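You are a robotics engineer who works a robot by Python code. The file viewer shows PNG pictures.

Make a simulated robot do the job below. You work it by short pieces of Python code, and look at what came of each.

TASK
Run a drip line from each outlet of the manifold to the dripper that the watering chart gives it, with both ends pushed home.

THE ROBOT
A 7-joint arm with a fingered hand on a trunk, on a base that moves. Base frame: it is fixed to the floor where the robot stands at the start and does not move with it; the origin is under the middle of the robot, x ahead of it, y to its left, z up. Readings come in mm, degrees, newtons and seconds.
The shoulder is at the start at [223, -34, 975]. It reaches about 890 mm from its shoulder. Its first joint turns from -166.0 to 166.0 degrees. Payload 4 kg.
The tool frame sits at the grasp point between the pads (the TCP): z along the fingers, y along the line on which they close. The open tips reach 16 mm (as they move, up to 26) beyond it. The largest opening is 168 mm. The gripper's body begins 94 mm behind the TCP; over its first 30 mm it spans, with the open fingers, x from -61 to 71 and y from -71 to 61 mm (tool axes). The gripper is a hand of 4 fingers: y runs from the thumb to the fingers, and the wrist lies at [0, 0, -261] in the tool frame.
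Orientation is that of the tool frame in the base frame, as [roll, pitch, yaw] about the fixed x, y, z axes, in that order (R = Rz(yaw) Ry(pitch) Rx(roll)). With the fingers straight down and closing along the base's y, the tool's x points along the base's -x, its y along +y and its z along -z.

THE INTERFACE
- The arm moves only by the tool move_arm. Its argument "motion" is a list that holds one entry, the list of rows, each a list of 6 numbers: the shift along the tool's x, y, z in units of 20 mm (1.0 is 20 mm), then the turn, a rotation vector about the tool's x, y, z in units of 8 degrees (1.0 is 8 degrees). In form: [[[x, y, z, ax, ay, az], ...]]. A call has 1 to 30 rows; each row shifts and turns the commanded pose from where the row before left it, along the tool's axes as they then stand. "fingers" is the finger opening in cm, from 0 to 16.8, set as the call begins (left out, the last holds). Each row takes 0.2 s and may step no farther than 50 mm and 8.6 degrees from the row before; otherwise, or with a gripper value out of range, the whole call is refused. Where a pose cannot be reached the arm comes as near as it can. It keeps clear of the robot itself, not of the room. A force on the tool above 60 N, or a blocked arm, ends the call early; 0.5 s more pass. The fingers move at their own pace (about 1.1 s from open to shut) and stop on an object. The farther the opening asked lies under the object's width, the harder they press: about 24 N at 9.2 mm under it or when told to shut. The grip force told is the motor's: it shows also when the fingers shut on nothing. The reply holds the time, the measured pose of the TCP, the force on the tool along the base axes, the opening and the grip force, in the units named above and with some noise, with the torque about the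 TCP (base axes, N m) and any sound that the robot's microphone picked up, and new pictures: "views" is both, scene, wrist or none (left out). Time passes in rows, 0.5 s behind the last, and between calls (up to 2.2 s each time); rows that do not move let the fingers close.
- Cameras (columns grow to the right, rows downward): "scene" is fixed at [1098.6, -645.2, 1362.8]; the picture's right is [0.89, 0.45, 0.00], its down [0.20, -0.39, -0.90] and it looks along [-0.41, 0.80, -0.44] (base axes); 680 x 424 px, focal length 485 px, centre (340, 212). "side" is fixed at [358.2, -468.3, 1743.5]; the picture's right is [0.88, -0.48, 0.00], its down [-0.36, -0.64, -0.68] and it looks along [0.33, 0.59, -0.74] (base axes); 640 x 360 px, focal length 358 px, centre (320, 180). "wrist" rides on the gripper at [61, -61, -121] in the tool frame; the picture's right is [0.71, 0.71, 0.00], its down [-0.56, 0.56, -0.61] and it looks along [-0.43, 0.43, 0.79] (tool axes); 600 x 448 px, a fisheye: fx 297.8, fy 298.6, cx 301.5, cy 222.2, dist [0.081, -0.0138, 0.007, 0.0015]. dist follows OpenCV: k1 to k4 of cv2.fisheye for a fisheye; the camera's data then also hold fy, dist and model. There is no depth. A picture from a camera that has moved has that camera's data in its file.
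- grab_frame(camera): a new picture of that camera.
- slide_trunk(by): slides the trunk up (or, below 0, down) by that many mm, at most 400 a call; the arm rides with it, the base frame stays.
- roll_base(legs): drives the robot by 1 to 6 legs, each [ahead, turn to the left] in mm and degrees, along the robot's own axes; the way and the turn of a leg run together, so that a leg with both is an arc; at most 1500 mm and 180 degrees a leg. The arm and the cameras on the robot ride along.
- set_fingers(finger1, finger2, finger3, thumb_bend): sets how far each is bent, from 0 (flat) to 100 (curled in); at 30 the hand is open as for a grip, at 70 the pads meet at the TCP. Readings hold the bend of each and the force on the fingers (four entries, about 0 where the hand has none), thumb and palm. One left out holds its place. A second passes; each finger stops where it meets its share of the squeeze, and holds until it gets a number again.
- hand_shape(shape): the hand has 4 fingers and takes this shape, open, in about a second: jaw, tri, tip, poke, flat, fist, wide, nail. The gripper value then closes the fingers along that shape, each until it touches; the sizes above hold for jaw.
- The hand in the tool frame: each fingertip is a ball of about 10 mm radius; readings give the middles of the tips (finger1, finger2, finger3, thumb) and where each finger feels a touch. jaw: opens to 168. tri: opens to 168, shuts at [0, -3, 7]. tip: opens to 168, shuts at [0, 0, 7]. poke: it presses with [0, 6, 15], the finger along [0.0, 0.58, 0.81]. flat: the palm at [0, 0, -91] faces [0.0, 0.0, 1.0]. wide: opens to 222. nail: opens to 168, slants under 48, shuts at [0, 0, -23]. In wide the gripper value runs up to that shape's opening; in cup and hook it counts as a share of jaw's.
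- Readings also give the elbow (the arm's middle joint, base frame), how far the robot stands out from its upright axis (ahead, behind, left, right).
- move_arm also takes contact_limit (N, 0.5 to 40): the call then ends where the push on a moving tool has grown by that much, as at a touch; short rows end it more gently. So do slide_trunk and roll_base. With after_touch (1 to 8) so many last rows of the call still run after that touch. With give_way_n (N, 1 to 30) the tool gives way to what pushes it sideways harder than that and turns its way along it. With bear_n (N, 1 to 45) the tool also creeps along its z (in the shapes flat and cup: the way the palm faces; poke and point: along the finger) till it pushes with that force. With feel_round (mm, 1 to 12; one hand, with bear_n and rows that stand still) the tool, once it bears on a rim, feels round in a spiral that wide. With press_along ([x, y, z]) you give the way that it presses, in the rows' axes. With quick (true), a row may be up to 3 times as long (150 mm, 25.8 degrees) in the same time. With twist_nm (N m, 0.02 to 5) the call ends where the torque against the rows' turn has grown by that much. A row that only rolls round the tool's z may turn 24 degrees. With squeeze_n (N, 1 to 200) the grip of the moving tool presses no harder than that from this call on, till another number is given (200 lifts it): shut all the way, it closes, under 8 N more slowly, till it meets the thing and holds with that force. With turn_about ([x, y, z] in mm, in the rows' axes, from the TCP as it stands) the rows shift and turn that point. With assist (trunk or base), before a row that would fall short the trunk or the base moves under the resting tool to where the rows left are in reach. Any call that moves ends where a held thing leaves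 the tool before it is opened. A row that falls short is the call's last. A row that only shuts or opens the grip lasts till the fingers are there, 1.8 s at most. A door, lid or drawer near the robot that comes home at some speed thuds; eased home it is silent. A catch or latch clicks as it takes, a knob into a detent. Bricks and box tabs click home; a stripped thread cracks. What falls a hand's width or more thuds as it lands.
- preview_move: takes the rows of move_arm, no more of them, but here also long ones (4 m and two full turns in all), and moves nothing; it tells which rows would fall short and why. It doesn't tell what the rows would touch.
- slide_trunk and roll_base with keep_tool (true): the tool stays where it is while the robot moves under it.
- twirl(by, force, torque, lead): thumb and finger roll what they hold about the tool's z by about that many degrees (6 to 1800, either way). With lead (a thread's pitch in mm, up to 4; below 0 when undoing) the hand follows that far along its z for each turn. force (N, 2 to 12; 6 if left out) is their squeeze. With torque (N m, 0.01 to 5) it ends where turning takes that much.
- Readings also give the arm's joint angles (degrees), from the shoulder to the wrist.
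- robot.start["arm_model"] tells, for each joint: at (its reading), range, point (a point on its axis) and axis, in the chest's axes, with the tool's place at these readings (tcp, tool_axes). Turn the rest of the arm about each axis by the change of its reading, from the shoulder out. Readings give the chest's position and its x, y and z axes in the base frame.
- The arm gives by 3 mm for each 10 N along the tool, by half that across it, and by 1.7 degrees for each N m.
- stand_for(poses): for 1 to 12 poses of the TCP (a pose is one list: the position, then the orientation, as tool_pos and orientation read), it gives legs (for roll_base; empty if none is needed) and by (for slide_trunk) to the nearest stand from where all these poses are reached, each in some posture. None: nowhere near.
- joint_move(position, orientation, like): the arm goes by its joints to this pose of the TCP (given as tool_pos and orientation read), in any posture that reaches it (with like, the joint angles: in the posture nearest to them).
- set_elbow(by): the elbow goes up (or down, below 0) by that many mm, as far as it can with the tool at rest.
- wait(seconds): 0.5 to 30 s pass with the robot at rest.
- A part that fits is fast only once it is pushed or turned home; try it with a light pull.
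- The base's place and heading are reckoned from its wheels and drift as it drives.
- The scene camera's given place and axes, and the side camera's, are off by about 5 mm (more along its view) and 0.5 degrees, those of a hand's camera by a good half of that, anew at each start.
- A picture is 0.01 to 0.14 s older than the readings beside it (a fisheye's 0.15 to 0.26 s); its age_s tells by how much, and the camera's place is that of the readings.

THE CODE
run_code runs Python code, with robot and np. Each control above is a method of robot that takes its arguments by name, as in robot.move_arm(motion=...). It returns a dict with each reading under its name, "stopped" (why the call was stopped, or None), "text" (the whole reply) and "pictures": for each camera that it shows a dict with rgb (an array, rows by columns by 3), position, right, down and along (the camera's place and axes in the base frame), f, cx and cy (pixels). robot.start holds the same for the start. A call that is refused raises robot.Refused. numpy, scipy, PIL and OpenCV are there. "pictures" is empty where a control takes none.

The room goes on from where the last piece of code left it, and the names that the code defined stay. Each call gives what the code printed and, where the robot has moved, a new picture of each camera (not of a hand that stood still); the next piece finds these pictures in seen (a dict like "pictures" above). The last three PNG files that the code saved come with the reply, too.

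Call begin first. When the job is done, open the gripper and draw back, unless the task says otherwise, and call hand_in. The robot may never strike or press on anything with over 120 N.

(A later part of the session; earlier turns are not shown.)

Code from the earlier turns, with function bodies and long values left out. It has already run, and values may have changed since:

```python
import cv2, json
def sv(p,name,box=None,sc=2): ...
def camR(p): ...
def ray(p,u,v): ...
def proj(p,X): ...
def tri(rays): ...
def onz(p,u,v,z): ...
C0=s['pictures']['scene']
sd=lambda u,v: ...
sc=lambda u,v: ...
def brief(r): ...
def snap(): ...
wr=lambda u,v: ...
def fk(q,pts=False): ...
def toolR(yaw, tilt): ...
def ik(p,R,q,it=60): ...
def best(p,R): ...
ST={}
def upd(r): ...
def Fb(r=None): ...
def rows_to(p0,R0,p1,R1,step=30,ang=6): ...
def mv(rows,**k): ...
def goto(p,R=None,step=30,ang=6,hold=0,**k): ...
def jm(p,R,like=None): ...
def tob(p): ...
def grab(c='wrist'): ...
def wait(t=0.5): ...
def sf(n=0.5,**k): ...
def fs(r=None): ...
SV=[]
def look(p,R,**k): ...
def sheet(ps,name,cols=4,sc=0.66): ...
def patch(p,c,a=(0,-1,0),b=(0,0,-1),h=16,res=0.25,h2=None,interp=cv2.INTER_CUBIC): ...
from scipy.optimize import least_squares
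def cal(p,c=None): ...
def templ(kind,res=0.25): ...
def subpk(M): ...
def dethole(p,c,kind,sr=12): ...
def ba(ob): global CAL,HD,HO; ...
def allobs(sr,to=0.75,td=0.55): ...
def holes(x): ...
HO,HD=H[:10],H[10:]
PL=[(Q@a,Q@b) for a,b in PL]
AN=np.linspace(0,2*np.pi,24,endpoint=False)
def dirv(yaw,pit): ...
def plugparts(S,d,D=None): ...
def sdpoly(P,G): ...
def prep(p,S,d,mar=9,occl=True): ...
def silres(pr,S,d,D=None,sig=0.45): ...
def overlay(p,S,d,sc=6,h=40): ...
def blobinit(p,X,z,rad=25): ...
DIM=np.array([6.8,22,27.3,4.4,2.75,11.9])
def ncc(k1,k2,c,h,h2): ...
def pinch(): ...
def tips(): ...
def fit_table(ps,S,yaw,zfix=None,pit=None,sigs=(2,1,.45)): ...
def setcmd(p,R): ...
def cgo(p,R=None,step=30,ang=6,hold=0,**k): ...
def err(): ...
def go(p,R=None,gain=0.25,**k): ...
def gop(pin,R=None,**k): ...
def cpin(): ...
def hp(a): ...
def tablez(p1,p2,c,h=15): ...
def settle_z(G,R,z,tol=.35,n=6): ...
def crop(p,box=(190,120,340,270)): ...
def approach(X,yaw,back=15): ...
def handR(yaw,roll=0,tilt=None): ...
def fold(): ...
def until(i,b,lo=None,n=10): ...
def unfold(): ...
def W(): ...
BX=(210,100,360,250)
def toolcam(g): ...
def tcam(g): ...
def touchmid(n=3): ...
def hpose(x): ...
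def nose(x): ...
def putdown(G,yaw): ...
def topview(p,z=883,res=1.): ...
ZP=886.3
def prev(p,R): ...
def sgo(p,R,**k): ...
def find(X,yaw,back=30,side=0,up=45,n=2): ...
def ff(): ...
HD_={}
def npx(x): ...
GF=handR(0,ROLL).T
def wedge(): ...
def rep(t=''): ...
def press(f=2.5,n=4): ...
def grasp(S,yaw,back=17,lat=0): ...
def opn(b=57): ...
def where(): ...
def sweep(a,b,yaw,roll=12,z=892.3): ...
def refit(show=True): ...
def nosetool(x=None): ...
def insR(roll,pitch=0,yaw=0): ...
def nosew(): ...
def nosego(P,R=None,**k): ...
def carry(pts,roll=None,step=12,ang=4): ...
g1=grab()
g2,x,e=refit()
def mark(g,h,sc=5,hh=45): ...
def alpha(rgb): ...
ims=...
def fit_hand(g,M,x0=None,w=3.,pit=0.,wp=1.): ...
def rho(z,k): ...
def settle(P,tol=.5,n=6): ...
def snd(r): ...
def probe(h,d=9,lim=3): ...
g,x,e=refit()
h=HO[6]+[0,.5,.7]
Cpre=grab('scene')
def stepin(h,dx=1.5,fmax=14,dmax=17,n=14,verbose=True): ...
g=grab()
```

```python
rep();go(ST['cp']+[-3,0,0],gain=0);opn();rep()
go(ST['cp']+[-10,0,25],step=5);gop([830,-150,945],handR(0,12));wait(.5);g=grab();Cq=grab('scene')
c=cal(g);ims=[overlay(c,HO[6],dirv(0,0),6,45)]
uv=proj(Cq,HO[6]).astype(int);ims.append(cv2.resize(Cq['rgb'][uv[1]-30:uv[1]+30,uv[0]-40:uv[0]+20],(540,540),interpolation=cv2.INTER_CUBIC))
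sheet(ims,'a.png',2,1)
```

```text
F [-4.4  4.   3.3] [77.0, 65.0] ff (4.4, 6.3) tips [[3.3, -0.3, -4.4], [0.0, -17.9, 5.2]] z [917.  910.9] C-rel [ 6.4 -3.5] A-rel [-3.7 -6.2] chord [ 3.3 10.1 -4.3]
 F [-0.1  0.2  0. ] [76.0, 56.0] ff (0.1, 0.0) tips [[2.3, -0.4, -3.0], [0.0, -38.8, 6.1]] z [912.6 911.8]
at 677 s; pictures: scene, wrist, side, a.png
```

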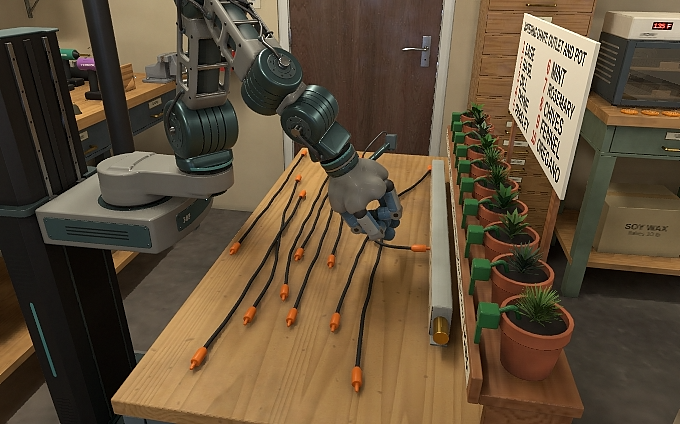

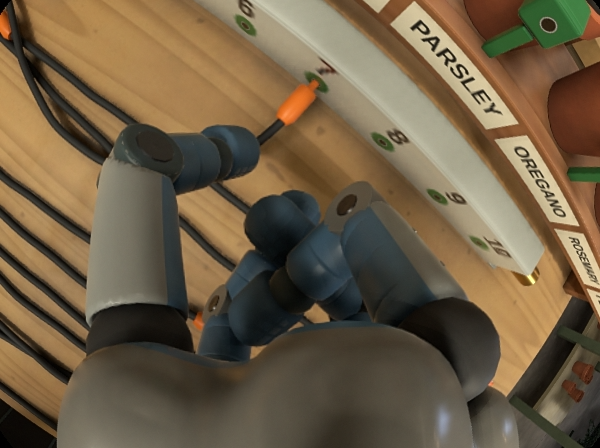

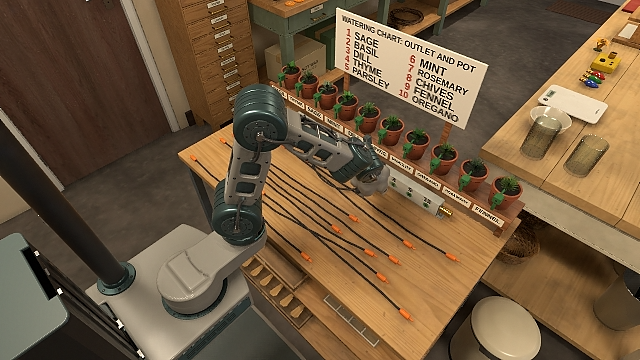

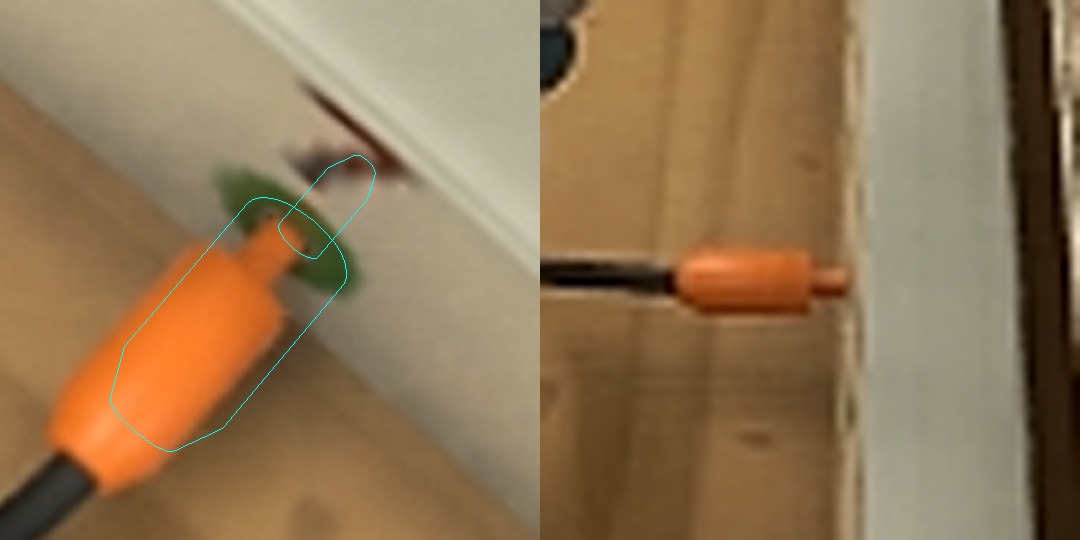

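```python
def fit_sock(gs,h,gap=5.):
    # plug on the socket's axis: gap between shoulder and face, plus sideways offset
    x=np.array([gap,0.,0.])
    def S_(y): return h+[-y[0],y[1],0]
    for sig in(2,.8,.45):
        prs=[]
        for g in gs:
            p,G,a=prep(cal(g),S_(x),dirv(x[2],0),8 if sig>1 else 5)
            cut=proj(p,S_(x)+[1.5,0,0]);dd=proj(p,S_(x)+[5,0,0])-proj(p,S_(x)-[5,0,0]);dd/=np.linalg.norm(dd)
            prs.append((p,G,a))
        def f(y):
            D=DIM.copy();D[5]=max(y[0],0)+3.01
            return np.concatenate([silres(pr,S_(y),dirv(y[2],0),np.r_[DIM[:5],max(y[0],.1)],sig) for pr in prs])
        o=least_squares(f,x,loss='soft_l1',f_scale=.3);x=o.x
    return x,np.sqrt(np.mean(o.fun**2))
def plugparts(S,d,D=None):
    D=DIM if D is None else D
    a=np.cross(d,[0.01,0.02,1]);a/=np.linalg.norm(a);b=np.cross(d,a);C=np.cos(AN)[:,None]*a+np.sin(AN)[:,None]*b
    body=np.vstack([S+s_*d+r*C for s_,r in((0,D[0]-.4),(-.5,D[0]),(-D[1],D[0]),(-D[2],D[3]))])
    nose=np.vstack([S+s_*d+r*C for s_,r in((0,D[4]),(max(D[5]-3,0),D[4]),(D[5],D[4]*(.55 if D[5]>11 else 1)))])
    return body,nose
x,e=fit_sock([g],HO[6]);print(x,e);gap=x[0]
AXP=np.array([0.8,-11.5,4.6])      # tool point on the plug's axis in a firm grip
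def axgo(P,R=None,**k):
    R=ST['cR'] if R is None else R
    return go(np.array(P,float)-R@AXP,R,**k)
def axw(): return ST['p']+ST['R']@AXP
hc=HO[6]+[0,0,1.3];R=handR(0,14);P=hc+[-gap-22,-2,-1.5]
axgo(P+[0,0,30],R);axgo(P,R,step=4,contact_limit=2);print(axw()-hc,Fb())
axgo(P+[0,1.7,0],gain=0,squeeze_n=12)
for b in (61,63.5,65): upd(robot.set_fingers(thumb_bend=b));rep(b)
mv([[0.]*6],squeeze_n=24);upd(robot.set_fingers(thumb_bend=67));wait(.5);rep(67);print(axw()-hc)
g=grab();sv(mark(g,HO[6],6,45),'a.png',None,1)
```

```text
[ 8.   1.6 -1.8] 0.1857698528784459
[-29.3  -2.7  -1.9] [0.  0.4 0.1]
61 F [-0.2  0.3 -0.1] [76.0, 60.0] ff (0.4, 0.6) tips [[2.3, -0.4, -3.0], [-0.5, -28.5, 6.1]] z [906.6 904.5] C-rel [ 7.6 -1.5] A-rel [-8.1 -3.7] chord [ 2.1 13.7  1.3]
63.5 F [-1.1  0.9  0.9] [77.0, 64.0] ff (3.0, 3.8) tips [[3.8, 0.1, -5.5], [0.2, -24.5, 8.1]] z [911.2 904.1] C-rel [ 8.4 -4.4] A-rel [-5.5 -2. ] chord [ 2.3 14.2  0.5]
65 F [-1.2  1.4  1.5] [77.0, 65.0] ff (9.5, 10.9) tips [[3.9, 0.7, -4.3], [0.2, -23.9, 8.7]] z [910.5 903.9] C-rel [ 9.1 -5.2] A-rel [-5.6 -3.1] chord [-0.8 13.1  0.6]
67 F [-0.8  0.5  0.7] [77.0, 64.0] ff (0.1, 1.2) tips [[4.1, -0.3, -3.9], [0.0, -18.2, 4.6]] z [908.  903.3]
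[-29.1  -0.4  -1.6]
at 688 s; pictures: scene, wrist, side, a.png
```

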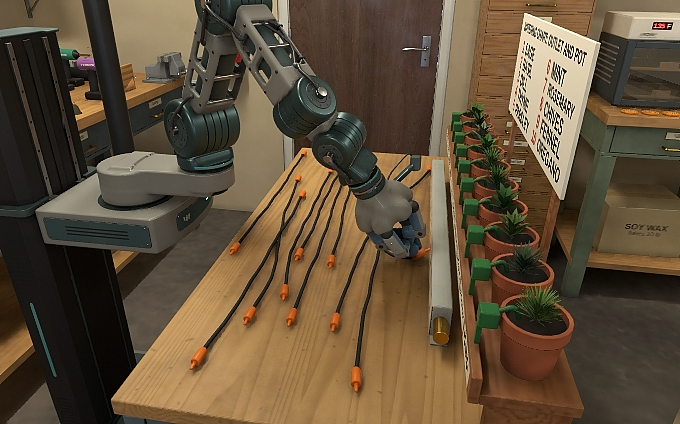

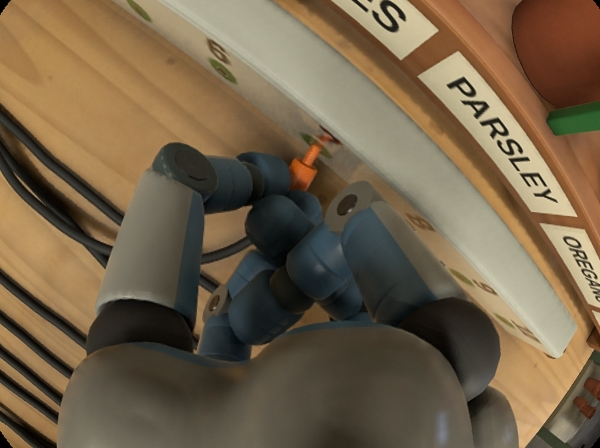

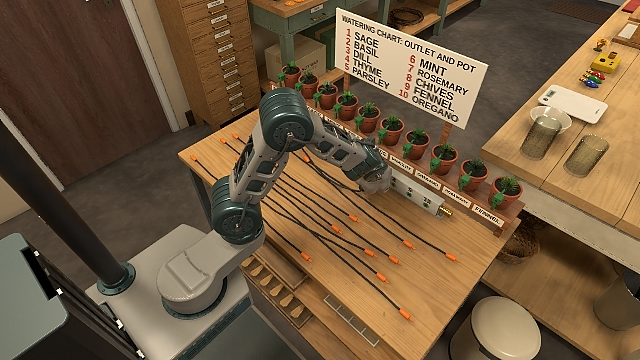

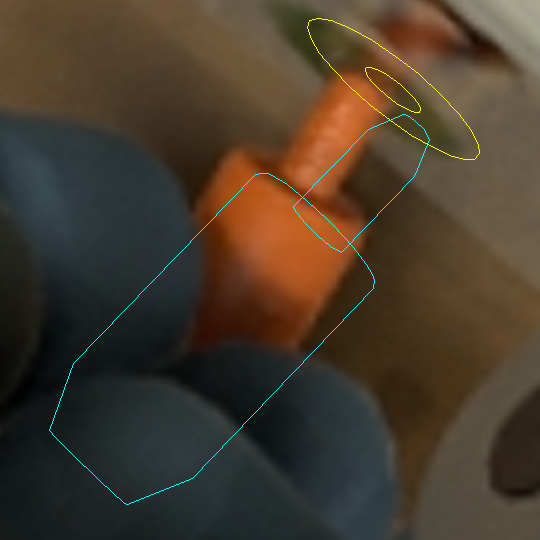

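```python
opn();go(ST['cp']+[-5,0,25],step=5);gop([835,-155,945],handR(0,12));wait(.5);g=grab();Cq=grab('scene')
def twoview(g,Cq,h):
    ims=[overlay(cal(g),h,dirv(0,0),5,45)]
    uv=proj(Cq,h).astype(int);ims.append(cv2.resize(Cq['rgb'][uv[1]-25:uv[1]+25,uv[0]-38:uv[0]+12],(450,450),interpolation=cv2.INTER_CUBIC));return ims
sheet(twoview(g,Cq,HO[6]),'a.png',2,1)
for j in (5,7,8): print(j,dethole(cal(g),HO[j],'o',4))
```

```text
5 (0.9520590305328369, array([233.2,  24. ]), array([904.3, -72.4, 902. ]))
7 (0.9381280541419983, array([372.5, 141. ]), array([ 904.3, -192.7,  901.4]))
8 None
at 694 s; pictures: scene, wrist, side, a.png
```

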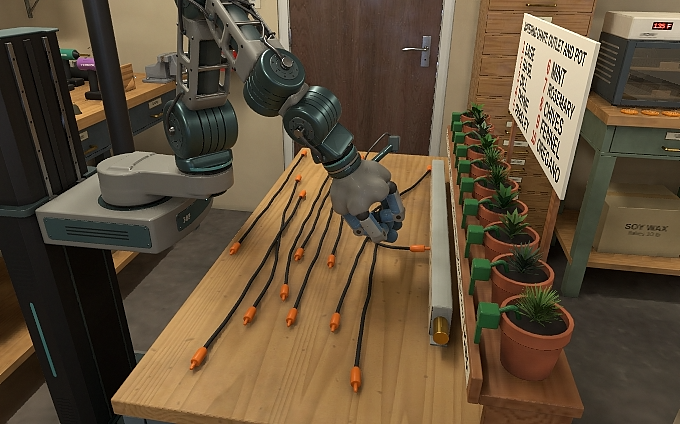

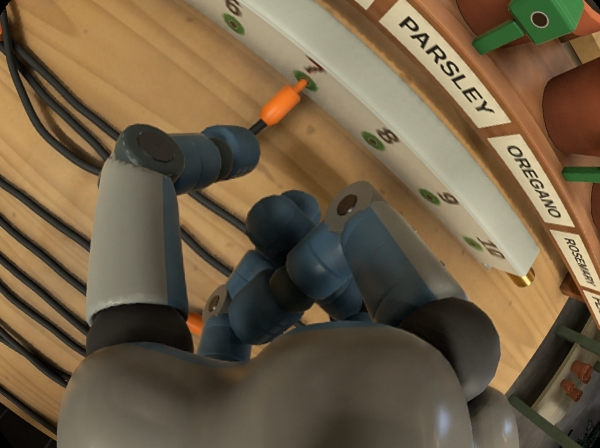

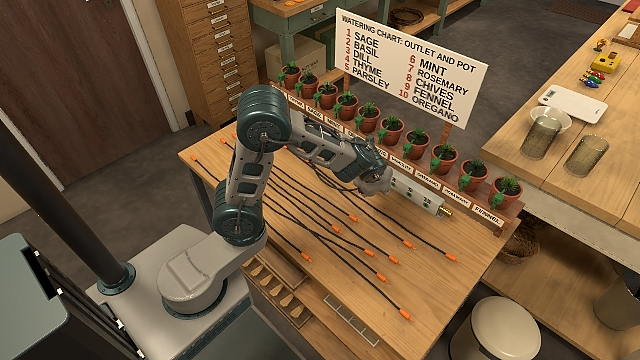

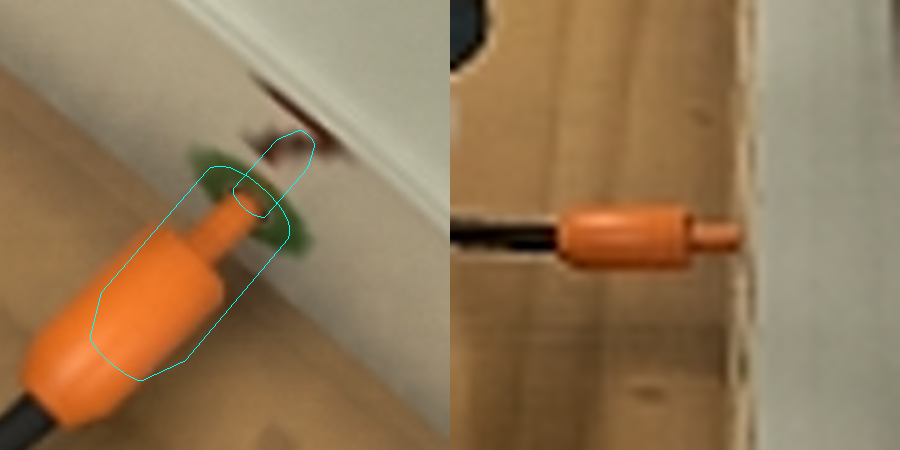

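```python
CH=np.array([0,-15,-10.])
def chgo(P,R=None,**k):
    R=ST['cR'] if R is None else R
    return go(np.array(P,float)-R@CH,R,**k)
def chw(): return ST['p']+ST['R']@CH
def rep3(t=''):
    r=ST['r'];print(t,'F',Fb(),r['bend'][1:],'ff',np.array(r['finger forces'])[[1,2,4]],'tips',r['fingertips'][1:],'touch',(r.get('touch')or[None]*4)[1:])
opn(54)
hc=HO[6]+[0,0,.7];R=handR(0,25,20);P=hc+[-10.5-19,1.2,-.5]
chgo(P+[0,-8,40],R);r=chgo(P+[0,-8,2],R,step=4,contact_limit=1.5);print(chw()-P,Fb(),W()[:,2])
r=chgo(P+[0,-2,1],R,step=2,gain=0,squeeze_n=8);rep3()
ims=[crop(grab(),BX)]
for b in (59,62,64,66): upd(robot.set_fingers(thumb_bend=b));rep3(b)
ims.append(crop(grab(),BX));print(chw()-P)
sheet(ims,'a.png',2,3)
```

```text
STOPPED stopped in row 8: the force on the tool changed by as much as was asked; the commanded pose now lies on the row's line, as far along as the tool got
[-0.5 -7.2 12.8] [-0.5 -0.3  0.8] [904.4 912.5]
off [-4.   0.   1.4  0.1 -0.7 -0.2] [5.4, 30.0, 33.9, 103.6, -38.1, 31.6, 83.8]
 F [-7.5 -1.8  2.3] [87.0, 76.0, 54.0] ff [0.  0.  0.1] tips [[-0.2, -15.4, -25.0], [1.7, 0.1, -2.4], [-0.1, -43.2, 7.1]] touch [None, None, None]
59 F [-8.5 -1.1  2.3] [87.0, 76.0, 59.0] ff [0.  0.  0.1] tips [[-0.2, -15.4, -25.0], [1.7, 0.1, -2.4], [0.0, -33.0, 7.2]] touch [None, None, None]
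62 F [-8.6 -1.   2.2] [87.0, 77.0, 62.0] ff [0.  1.2 1.5] tips [[-0.2, -15.4, -25.0], [3.2, 0.1, -3.9], [0.0, -23.7, 5.7]] touch [None, [-1.1, -6.7, -8.8], [1.9, -18.0, -0.3]]
64 F [-8.6 -0.6  2.4] [87.0, 77.0, 64.0] ff [0.1 3.7 4.1] tips [[-0.2, -15.4, -25.0], [3.2, 0.1, -3.9], [0.0, -22.0, 7.5]] touch [None, [0.3, -6.5, -5.8], [0.2, -18.0, -0.2]]
66 F [-8.4 -0.8  1.8] [87.0, 77.0, 66.0] ff [0.1 4.6 7.3] tips [[-0.2, -15.4, -25.0], [4.2, -0.3, -4.6], [-0.1, -20.7, 8.2]] touch [None, [0.6, -4.9, -6.1], [1.1, -17.1, 0.2]]
[-4.2 -1.5  2.1]
at 706 s; pictures: scene, wrist, side, a.png
```

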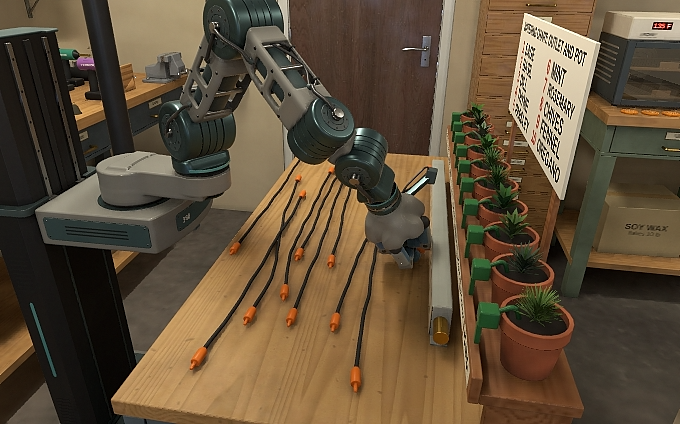

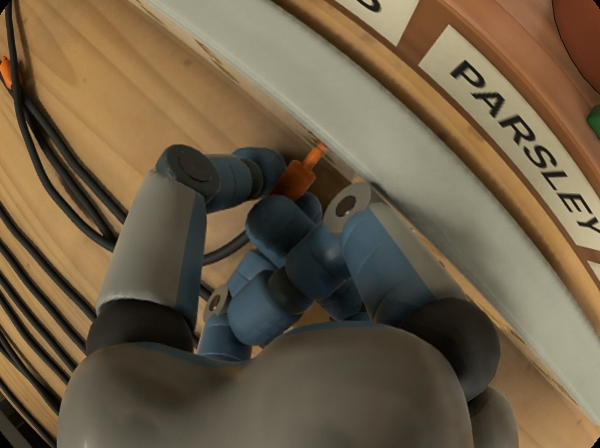

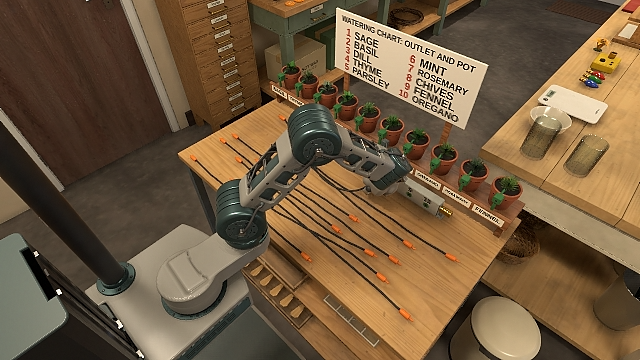

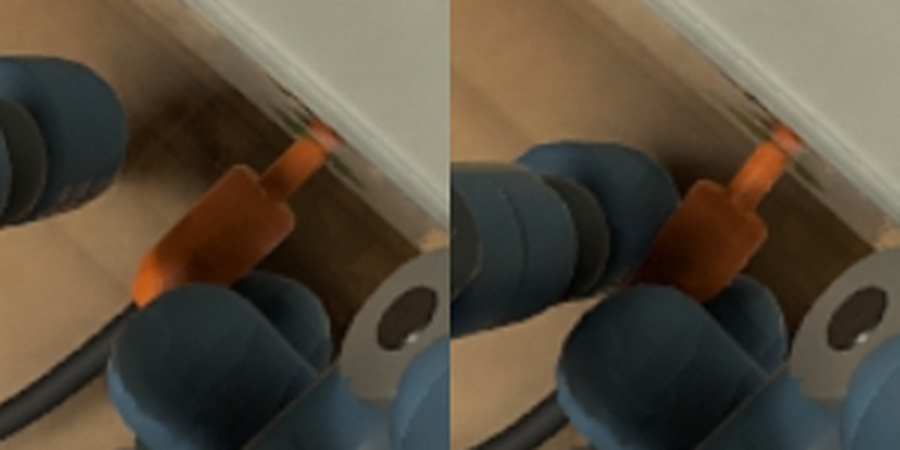

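```python
go(ST['cp']+[-16,0,1],gain=0,step=4);wait(.5);rep3('back');ims=[crop(grab(),BX)]
for sq,b in ((12,66.5),(18,67.5),(24,68.5),(30,70)):
    mv([[0.]*6],squeeze_n=sq);upd(robot.set_fingers(thumb_bend=b));wait(1.5);rep3((sq,b));ims.append(crop(grab(),BX))
    if ff()[1]<2: break
sheet(ims,'a.png',5,2)
```

```text
back F [-0.  -0.1  0.4] [87.0, 77.0, 66.0] ff [0.  6.  6.2] tips [[-0.2, -15.4, -25.0], [4.2, -0.3, -4.6], [0.3, -19.4, 8.2]] touch [None, [3.0, -4.0, -5.0], [0.2, -17.6, -2.1]]
(12, 66.5) F [ 0.1 -0.   0. ] [87.0, 77.0, 66.0] ff [0.  5.3 6. ] tips [[-0.2, -15.4, -25.0], [4.2, -0.3, -4.6], [0.1, -19.3, 6.8]] touch [None, [3.2, -3.6, -6.3], [-0.5, -17.4, -2.2]]
(18, 67.5) F [0.2 0.8 2.3] [87.0, 77.0, 68.0] ff [ 0.  8. 12.] tips [[-0.2, -15.0, -25.8], [4.2, -0.3, -4.6], [0.7, -17.6, 8.9]] touch [None, [1.5, -4.2, -6.2], [-0.5, -16.0, 1.9]]
(24, 68.5) F [ 0.2 -0.   0.3] [88.0, 77.0, 66.0] ff [ 0.  11.7 15. ] tips [[0.1, -16.8, -25.9], [3.5, -0.1, -4.6], [0.0, -16.3, 5.9]] touch [None, [-0.2, -2.4, -8.2], [0.2, -14.4, -3.1]]
(30, 70) F [0.2 1.5 3.6] [87.0, 77.0, 69.0] ff [ 0.1 12.8 18.1] tips [[1.1, -16.2, -25.7], [3.9, 1.0, -4.1], [0.0, -16.4, 8.7]] touch [None, [2.2, -3.6, -5.7], [-1.3, -16.1, 2.2]]
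at 720 s; pictures: scene, wrist, side, a.png
```

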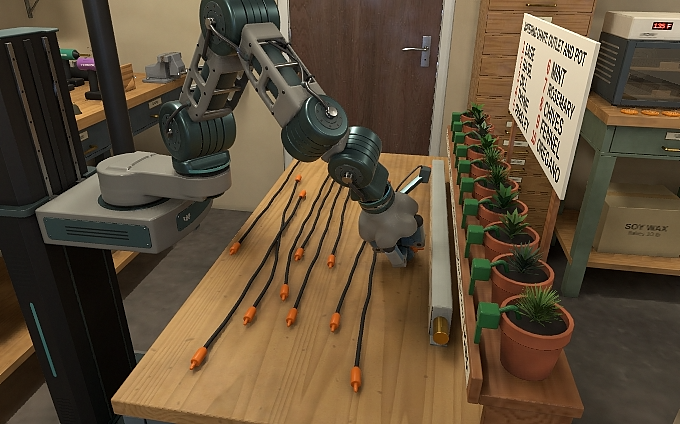

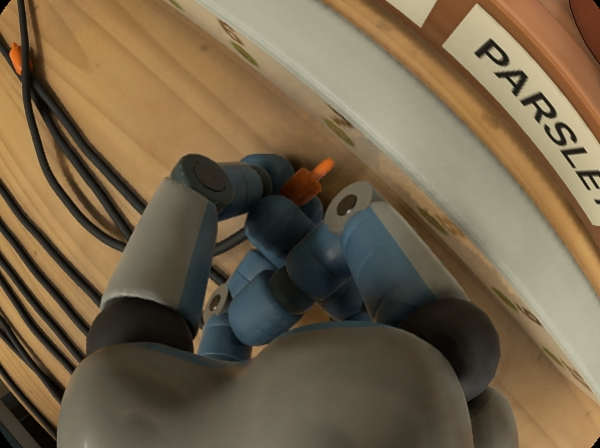

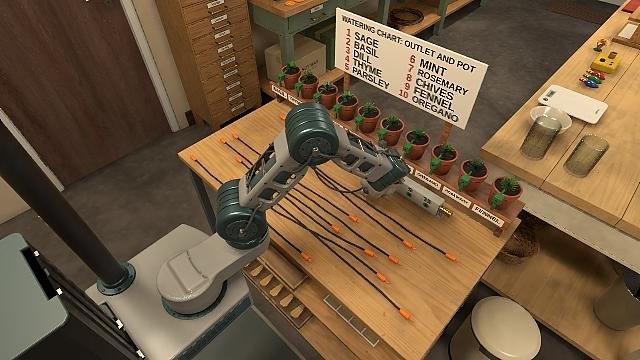

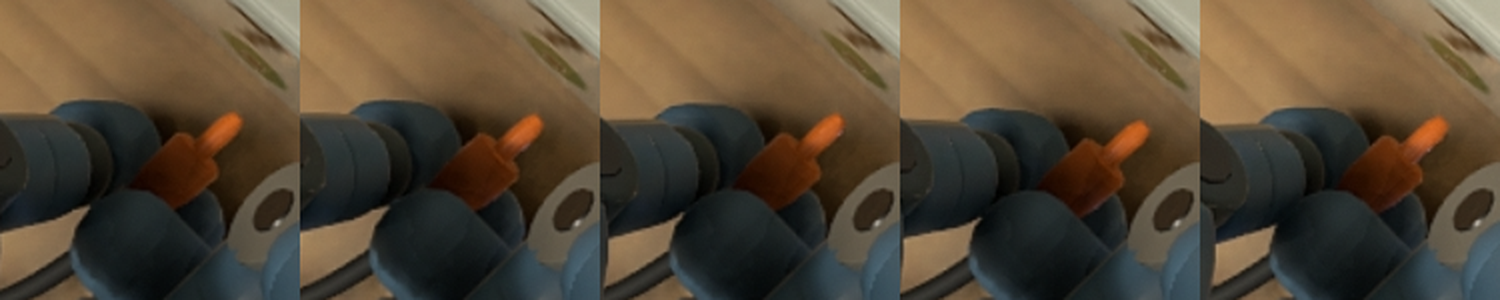

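```python
go(ST['cp']+[0,0,6],gain=0,step=3)
C0b=tob(C0);P3=[]
for n in range(10):
    for e_ in (0,1):
        yw=90 if e_==0 else -90;X=PL[n][e_].copy();X[2]=ZP;cand=[]
        for k,p in enumerate(SV):
            b=blobinit(cal(p),X+[5,5,0],ZP,22)
            if b is None: continue
            uv=proj(cal(p),b[1])
            if not(25<uv[0]<575 and 25<uv[1]<420) or b[2]<110: continue
            x,e=fit_table([p],b[1]+11*dirv(yw,0),yw,zfix=ZP-1,sigs=(2,.45))
            dv=x[:3]-cal(p)['position']
            if e<.14: cand.append(np.r_[x[:4],-dv[2]/np.linalg.norm(dv)])
        if len(cand)>=1:
            c=np.array(cand);c=c[np.argsort(-c[:,4])][:3];m=np.median(c,0);m[2]=ZP;P3.append(m[:4])
P3=np.array(P3);print(len(P3))
SC=np.zeros(6)
for sig,mar in((4,12),(2,8),(1,5),(.5,4)):
    prs=[prep(cal(C0b,SC),x[:3],dirv(x[3],0),mar,occl=False) for x in P3]
    def f(c):
        q=cal(C0b,c);return np.r_[np.concatenate([silres((q,pr[1],pr[2]),x[:3],dirv(x[3],0),None,sig) for pr,x in zip(prs,P3)]),c[:3]/8*.5,c[3:]/.6*.5]
    o=least_squares(f,SC,loss=lambda z:rho(z,6),f_scale=.3,x_scale=[5,5,5,.3,.3,.3]);SC=o.x;print(np.round(SC,2).tolist(),np.sqrt(np.mean(o.fun**2)))
def scam(p): return cal(p,SC)
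ims=[overlay(scam(C0b),x[:3],dirv(x[3],0),6,14) for x in P3[::2]][:7]
ims.append(overlay(scam(Cq),HO[6]+[-10.5,0,0],dirv(0,0),6,14))
for j in (0,3,6,9):
    im=overlay(scam(C0b),HD[j],dirv(0,0),6,14);ims.append(im)
sheet(ims,'a.png',6,1.3)
```

```text
10
[-22.08, -0.63, -13.94, 0.56, 3.18, 0.78] 0.24618893068316425
[8.14, 0.95, 13.67, -0.03, 0.22, -0.38] 0.18582369705228177
[2.18, 3.13, 10.15, 0.23, 0.75, -0.3] 0.2013332628347318
[2.32, 3.42, 10.93, 0.25, 0.75, -0.29] 0.19294740112414593
at 721 s; pictures: scene, wrist, side, a.png
```

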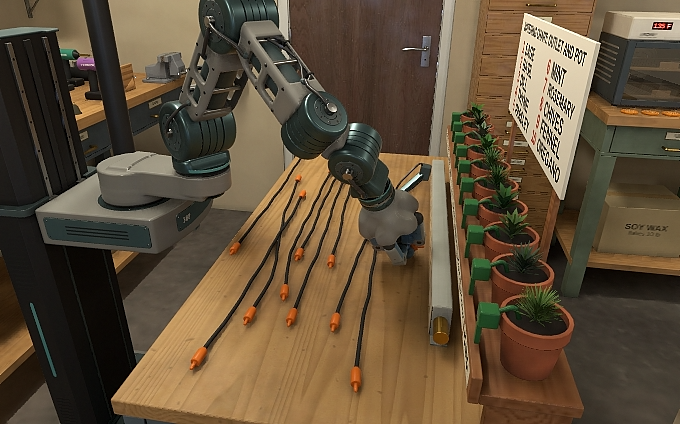

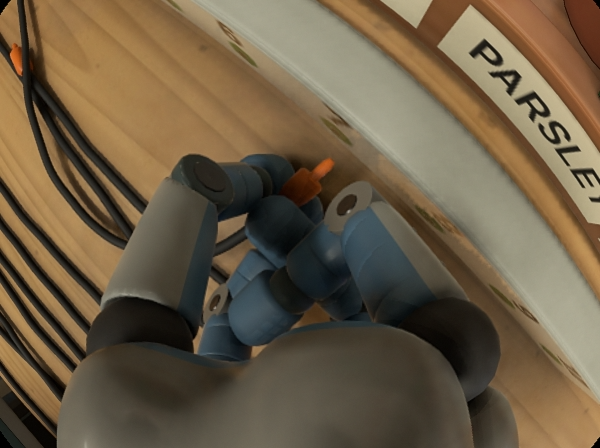

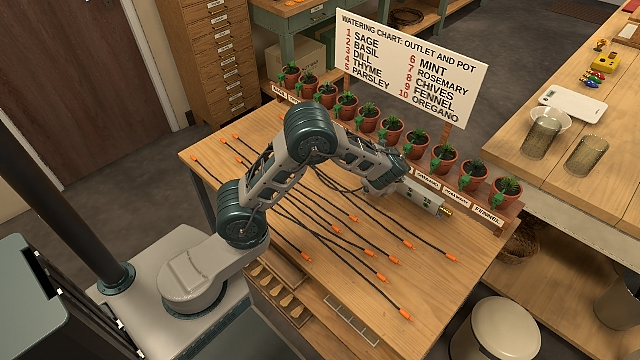

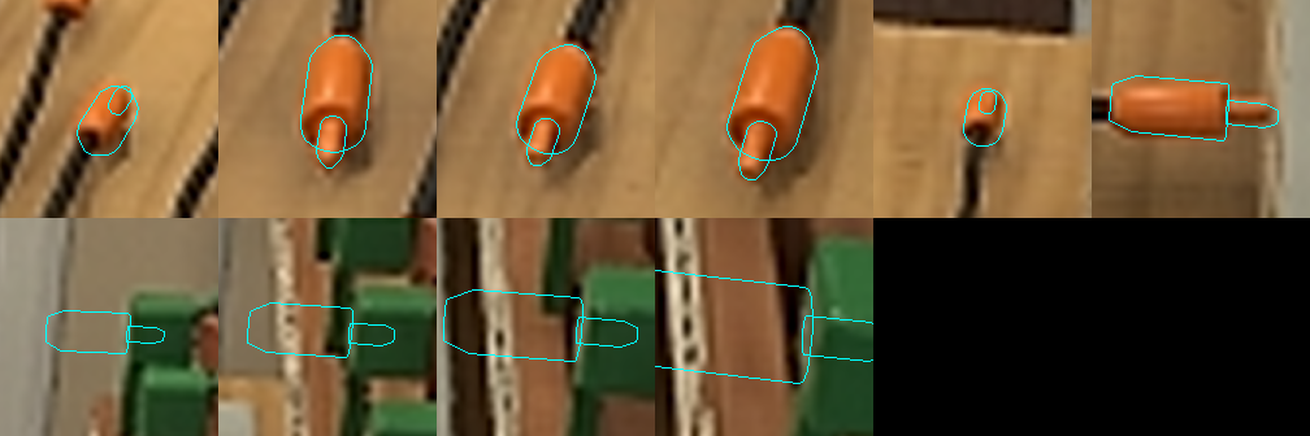

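```python
def avg_scene(n=3):
    ps=[grab('scene') for i in range(n)];p=ps[0];p['rgb']=np.mean([q['rgb'] for q in ps],0).round().astype(np.uint8);return p
def fit2(g,Cs,M,x0,wm=1.5,wp=.03,ws=1.5):
    c=tcam(g);sc_=scam(Cs);m=GF.T@M;x=x0.copy();x[0]=m[0];tp,tR=g['tp'],g['tR']
    def wpose(z): S_,d=hpose(z);return tp+tR@S_,tR@d
    for sig in(2,1,.45,.45):
        pr=prep(c,*hpose(x),12 if sig>1.5 else 5)
        S_,d=wpose(x);p2=prep(sc_,S_,d,5 if sig>1.5 else 3)
        a=proj(sc_,S_-3*d);dd=proj(sc_,S_+5*d)-a;k=(p2[1]-a)@dd>0;p2=(p2[0],p2[1][k],p2[2][k])
        def f(y):
            z=np.r_[x[0],y];return np.r_[silres(pr,*hpose(z),None,sig),ws*silres(p2,*wpose(z),None,min(sig,1)*.8),(z[1]-m[1])*.3,(z[2]-m[2])*wm,z[4]*wp]
        o=least_squares(f,x[1:],loss=lambda z:rho(z,3),f_scale=.3);x[1:]=o.x
    ims=[overlay(c,*hpose(x),5,32),overlay(sc_,*wpose(x),10,16)]
    return x,np.sqrt(np.mean(o.fun[:-3]**2)),ims
chgo([845,-132,925],handR(8,8,30),step=6,ang=3);M=touchmid(5);rep3();g=grab();Cs=avg_scene()
x,e,ims=fit2(g,Cs,M,np.r_[GF.T@M,-10,10,17]);print(M,x,e,nose(x));sheet(ims,'a.png',2,1.3)
```

```text
F [ 0.4  0.1 -0.2] [87.0, 77.0, 69.0] ff [ 0.  13.7 15.6] tips [[1.1, -16.2, -25.7], [3.9, 1.0, -4.1], [0.0, -15.4, 8.8]] touch [None, [2.5, -3.0, -6.2], [0.1, -15.4, -3.1]]
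[ 1.5 -9.1 -4.7] [ -1.1   6.7   8.1 -11.1  20.3  18.2] 0.1963688943599849 [26.6  1.2 18.6]
at 726 s; pictures: scene, wrist, side, a.png
```

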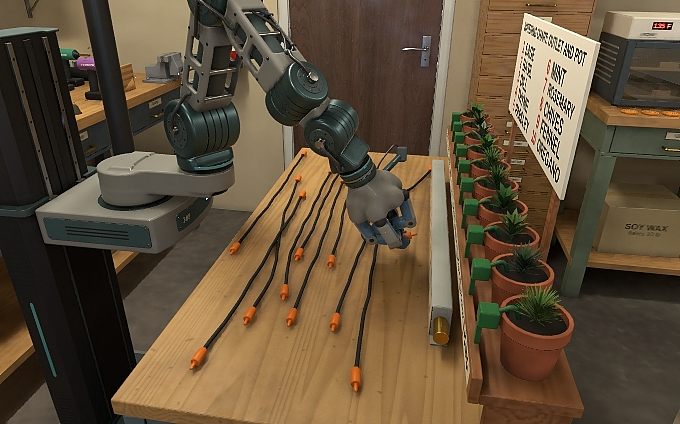

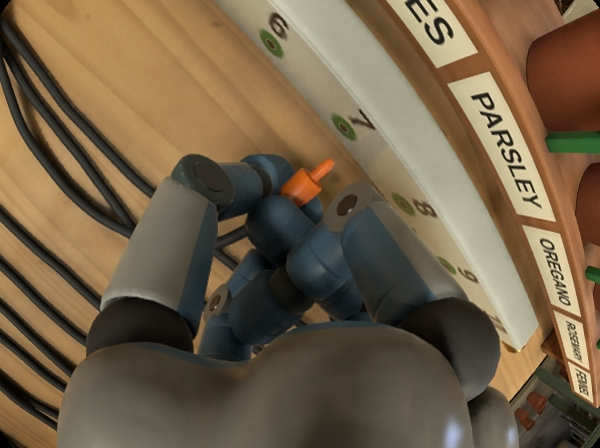

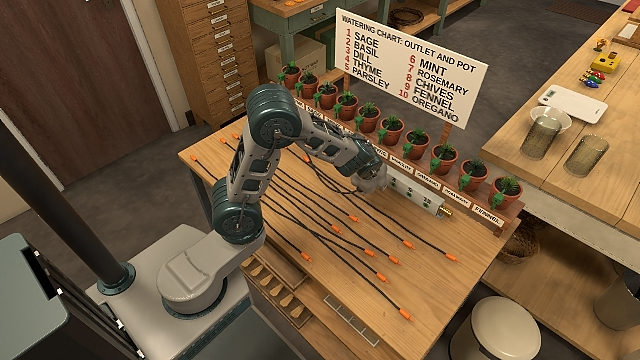

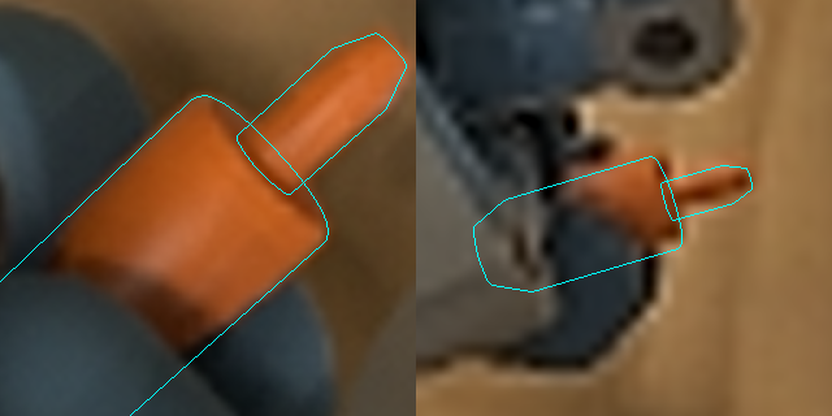

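```python
HD_['x']=x;HD_['M']=M
R=insR(14);nosego([860,-150,915],R,step=6,ang=3);go(ST['cp']+[0,0,-35],step=2,contact_limit=2,gain=0);print(nosew())
mv([[0.]*6],squeeze_n=20);opn(56);go(ST['cp']+[0,0,45],step=8)
ROLL=18;GF=handR(0,ROLL).T;PZ=np.array([0.5,-15,4.])
sf(1,finger3=75);sf(1,thumb_bend=57);fs()
S,yaw=find([848,-150],0,back=22,up=55);sv(overlay(cal(ST['g']),S,dirv(yaw,0),4,60),'a.png',None,1)
```

```text
STOPPED stopped in row 8: the force on the tool changed by as much as was asked; the commanded pose now lies on the row's line, as far along as the tool got
[ 859.7 -149.8  902. ]
[100.0, 87.0, 75.0, 56.0] [[-24.3, 0.4, -55.0], [0.4, -16.3, -25.3], [0.7, -0.5, -0.8], [-0.6, -38.7, 6.9]] [0.0, 0.1, 0.1, 0.0, 0.0, 0.0] 61.6
Traceback (most recent call last):
  File "code59", line 7, in <module>
    S,yaw=find([848,-150],0,back=22,up=55);sv(overlay(cal(ST['g']),S,dirv(yaw,0),4,60),'a.png',None,1)
          ~~~~^^^^^^^^^^^^^^^^^^^^^^^^^^^^
  File "code43", line 16, in find
    x,e=fit_table([g],b[1]+11*d,yaw,zfix=ZP,sigs=(3,1.5,.45));ST['g']=g
                      ~^^^
TypeError: 'NoneType' object is not subscriptable
at 740 s; pictures: scene, wrist, side
```

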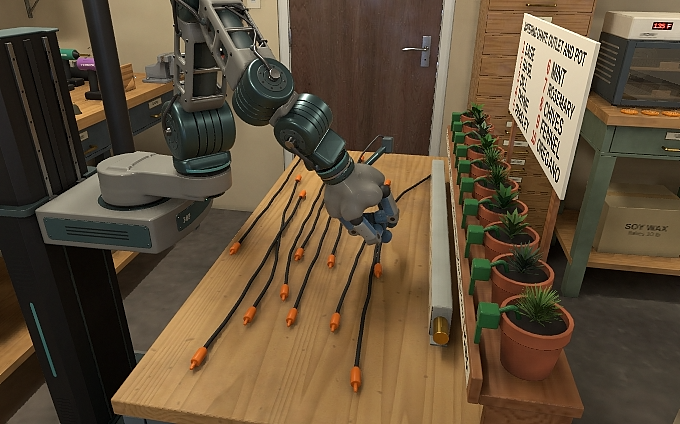

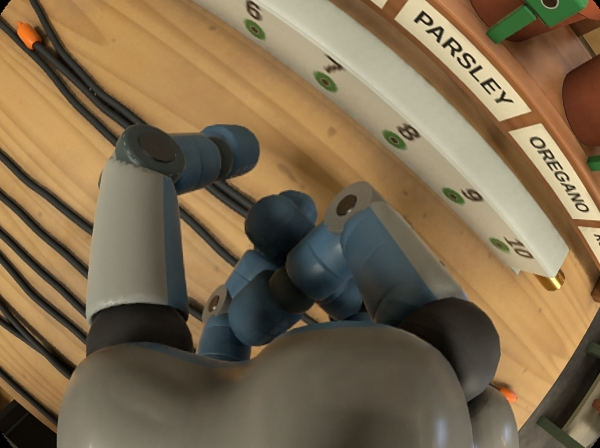

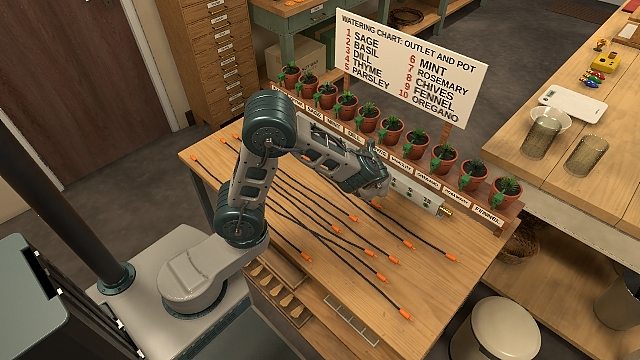

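```python
def park(side=1):
    go(ST['cp']+[0,0,max(0,1090-cpin()[2])]);sgo([720,300*side,1100],handR(20*side,ROLL))
def maps(name='a.png'):
    Cs=grab('scene');Ss=grab('side');im=np.vstack([topview(Ss),topview(scam(Cs),z=885)]).copy()
    for o in (0,481):
        for v in range(-500,500,100): cv2.putText(im,str(v),(498-v-12,o+478),0,.4,(255,255,255));cv2.line(im,(498-v,o+455),(498-v,o+465),(255,255,255))
        for u in range(500,950,100): cv2.putText(im,str(u),(2,o+960-u+4),0,.4,(255,255,255));cv2.line(im,(28,o+960-u),(38,o+960-u),(255,255,255))
    sv(im,name,None,1);return Cs,Ss
park();Cs,Ss=maps()
```

```text
at 745 s; pictures: scene, wrist, side, a.png
```

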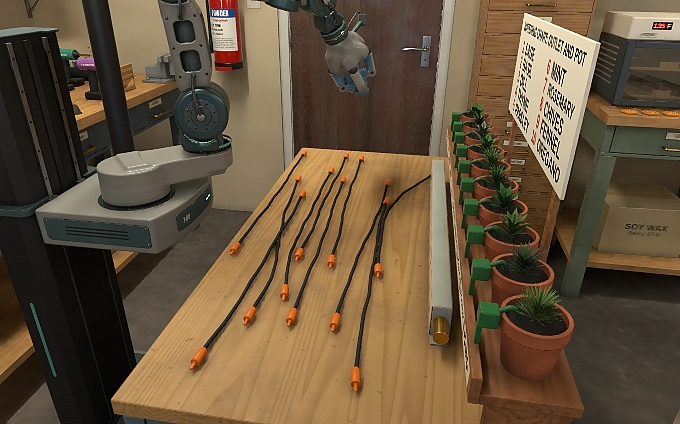

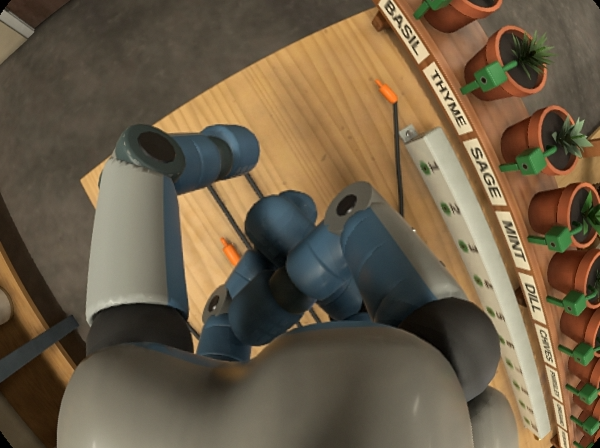

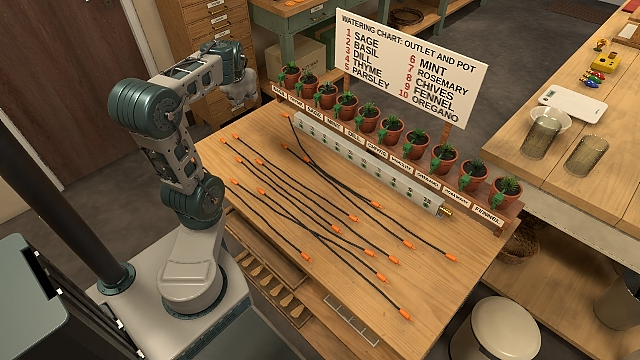

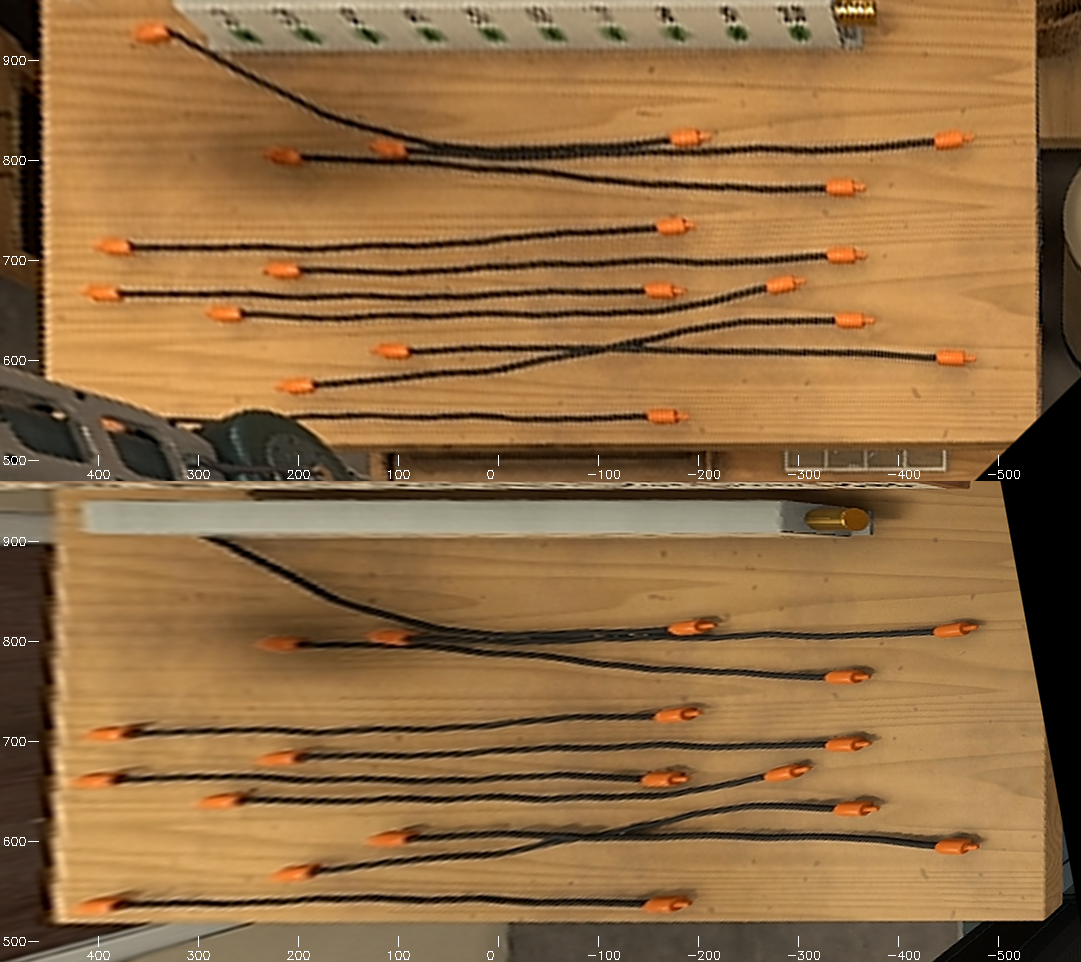

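```python
def travel(p,yaw,z=1060,roll=None):
    # go through free air to stand over p with this yaw
    roll=ROLL if roll is None else roll
    c=cpin();go(ST['cp']+[0,0,max(0,z-c[2])]);c=cpin();f=ST['cR']@GF[:,0];y0=np.degrees(np.arctan2(f[1],f[0]))
    n=max(1,int(np.ceil(np.linalg.norm(c[:2]-p[:2])/200)),int(np.ceil(abs(yaw-y0)/50)))
    for i in range(1,n+1):
        q=c[:2]+(np.array(p[:2])-c[:2])*i/n
        if i<n: q[0]=min(max(q[0],770),830)
        sgo([q[0],q[1],z],handR(y0+(yaw-y0)*i/n,roll))
travel(np.array([830,-240.]),-90,z=1000)
sweep([838,-245],[790,-245],-90,roll=2)
S,yaw=find([815,-203],-86)
sv(overlay(cal(ST['g']),S,dirv(yaw,0),3,80),'a.png',None,1)
```

```text
STOPPED stopped in row 6: the force on the tool changed by as much as was asked; the commanded pose now lies on the row's line, as far along as the tool got
thumb z 893.7063109355637
[-0.8  0.9  0.8]
plug [ 814.6 -206.8  886.3] -84.7 0.1 [-31.3, 43.1, 15.0, 124.6, 24.7, 13.3, 157.1]
at 760 s; pictures: scene, wrist, side, a.png
```

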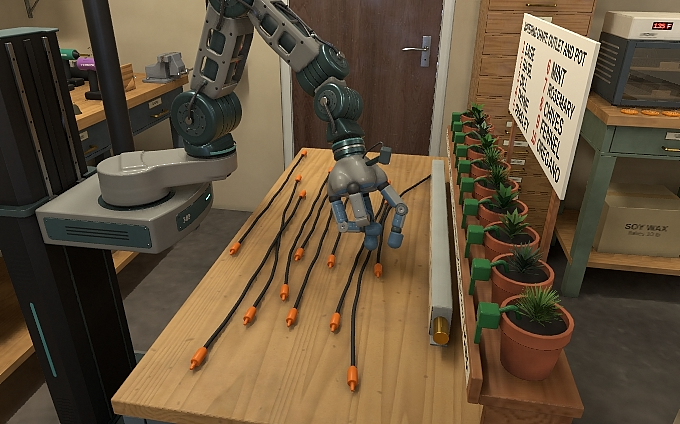

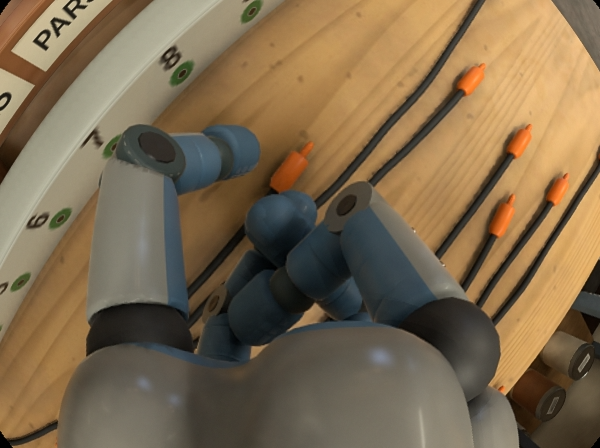

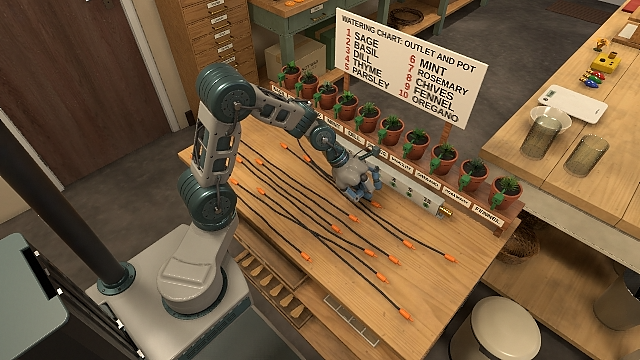

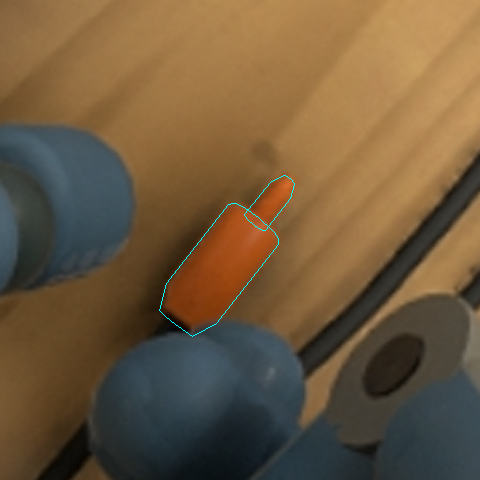

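```python
def tmid():
    tc=ST['r'].get('touch')or[None]*4
    return None if tc[2] is None or tc[3] is None else (np.array(tc[2])+np.array(tc[3]))/2
def rep(t=''):
    r=ST['r'];tc=r.get('touch')or[None]*4;print(t,'F',Fb(),'ff',ff(),'tips',r['fingertips'][2:],'z',W()[:,2],'touch',tc[2:])
ok=grasp(S,yaw,back=18,lat=1)
print(HD_['M'])
if not ok: where()
```

```text
STOPPED stopped in row 6: the force on the tool changed by as much as was asked; the commanded pose now lies on the row's line, as far along as the tool got
down F [0.  0.2 2.5] ff (1.0, 0.0) tips [[1.6, -0.5, -2.2], [0.2, -39.3, 6.8]] z [890.7 894.6] touch [[-4.3, 5.2, 5.5], None]
shut F [0.2 0.7 4.5] ff (7.9, 8.2) tips [[1.6, 0.0, -0.6], [0.1, -26.4, 6.4]] z [891.2 892.9] touch [[-1.1, -6.8, 2.7], [-0.7, -20.9, 9.4]]
up F [-0.1  0.1  0.5] ff (8.2, 7.9) tips [[0.8, -0.6, -1.2], [0.2, -25.9, 7.0]] z [898.5 899.2] touch [[-0.6, -5.7, 7.3], [-0.6, -18.8, 7.5]]
firm F [ 0.2 -0.1 -0.1] ff (9.9, 8.8) tips [[1.0, 0.3, 0.1], [-0.3, -25.0, 6.7]] z [897.2 898.9] touch [[0.6, -5.6, 8.9], [-1.0, -18.6, 8.2]]
firm F [ 0.3 -0.  -0.3] ff (12.5, 11.7) tips [[0.5, 0.0, 0.0], [-0.2, -24.6, 7.9]] z [897.  897.8] touch [[0.4, -4.7, 11.6], [-1.4, -18.1, 10.1]]
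in hand [ 4.6 14.4 -5.3 -0.1 -0.3 16. ] 0.18 nose [32.6 14.3 -5.4] [312.  144.7]
[ -0.6 -11.3  10.2]
at 778 s; pictures: scene, wrist, side
```

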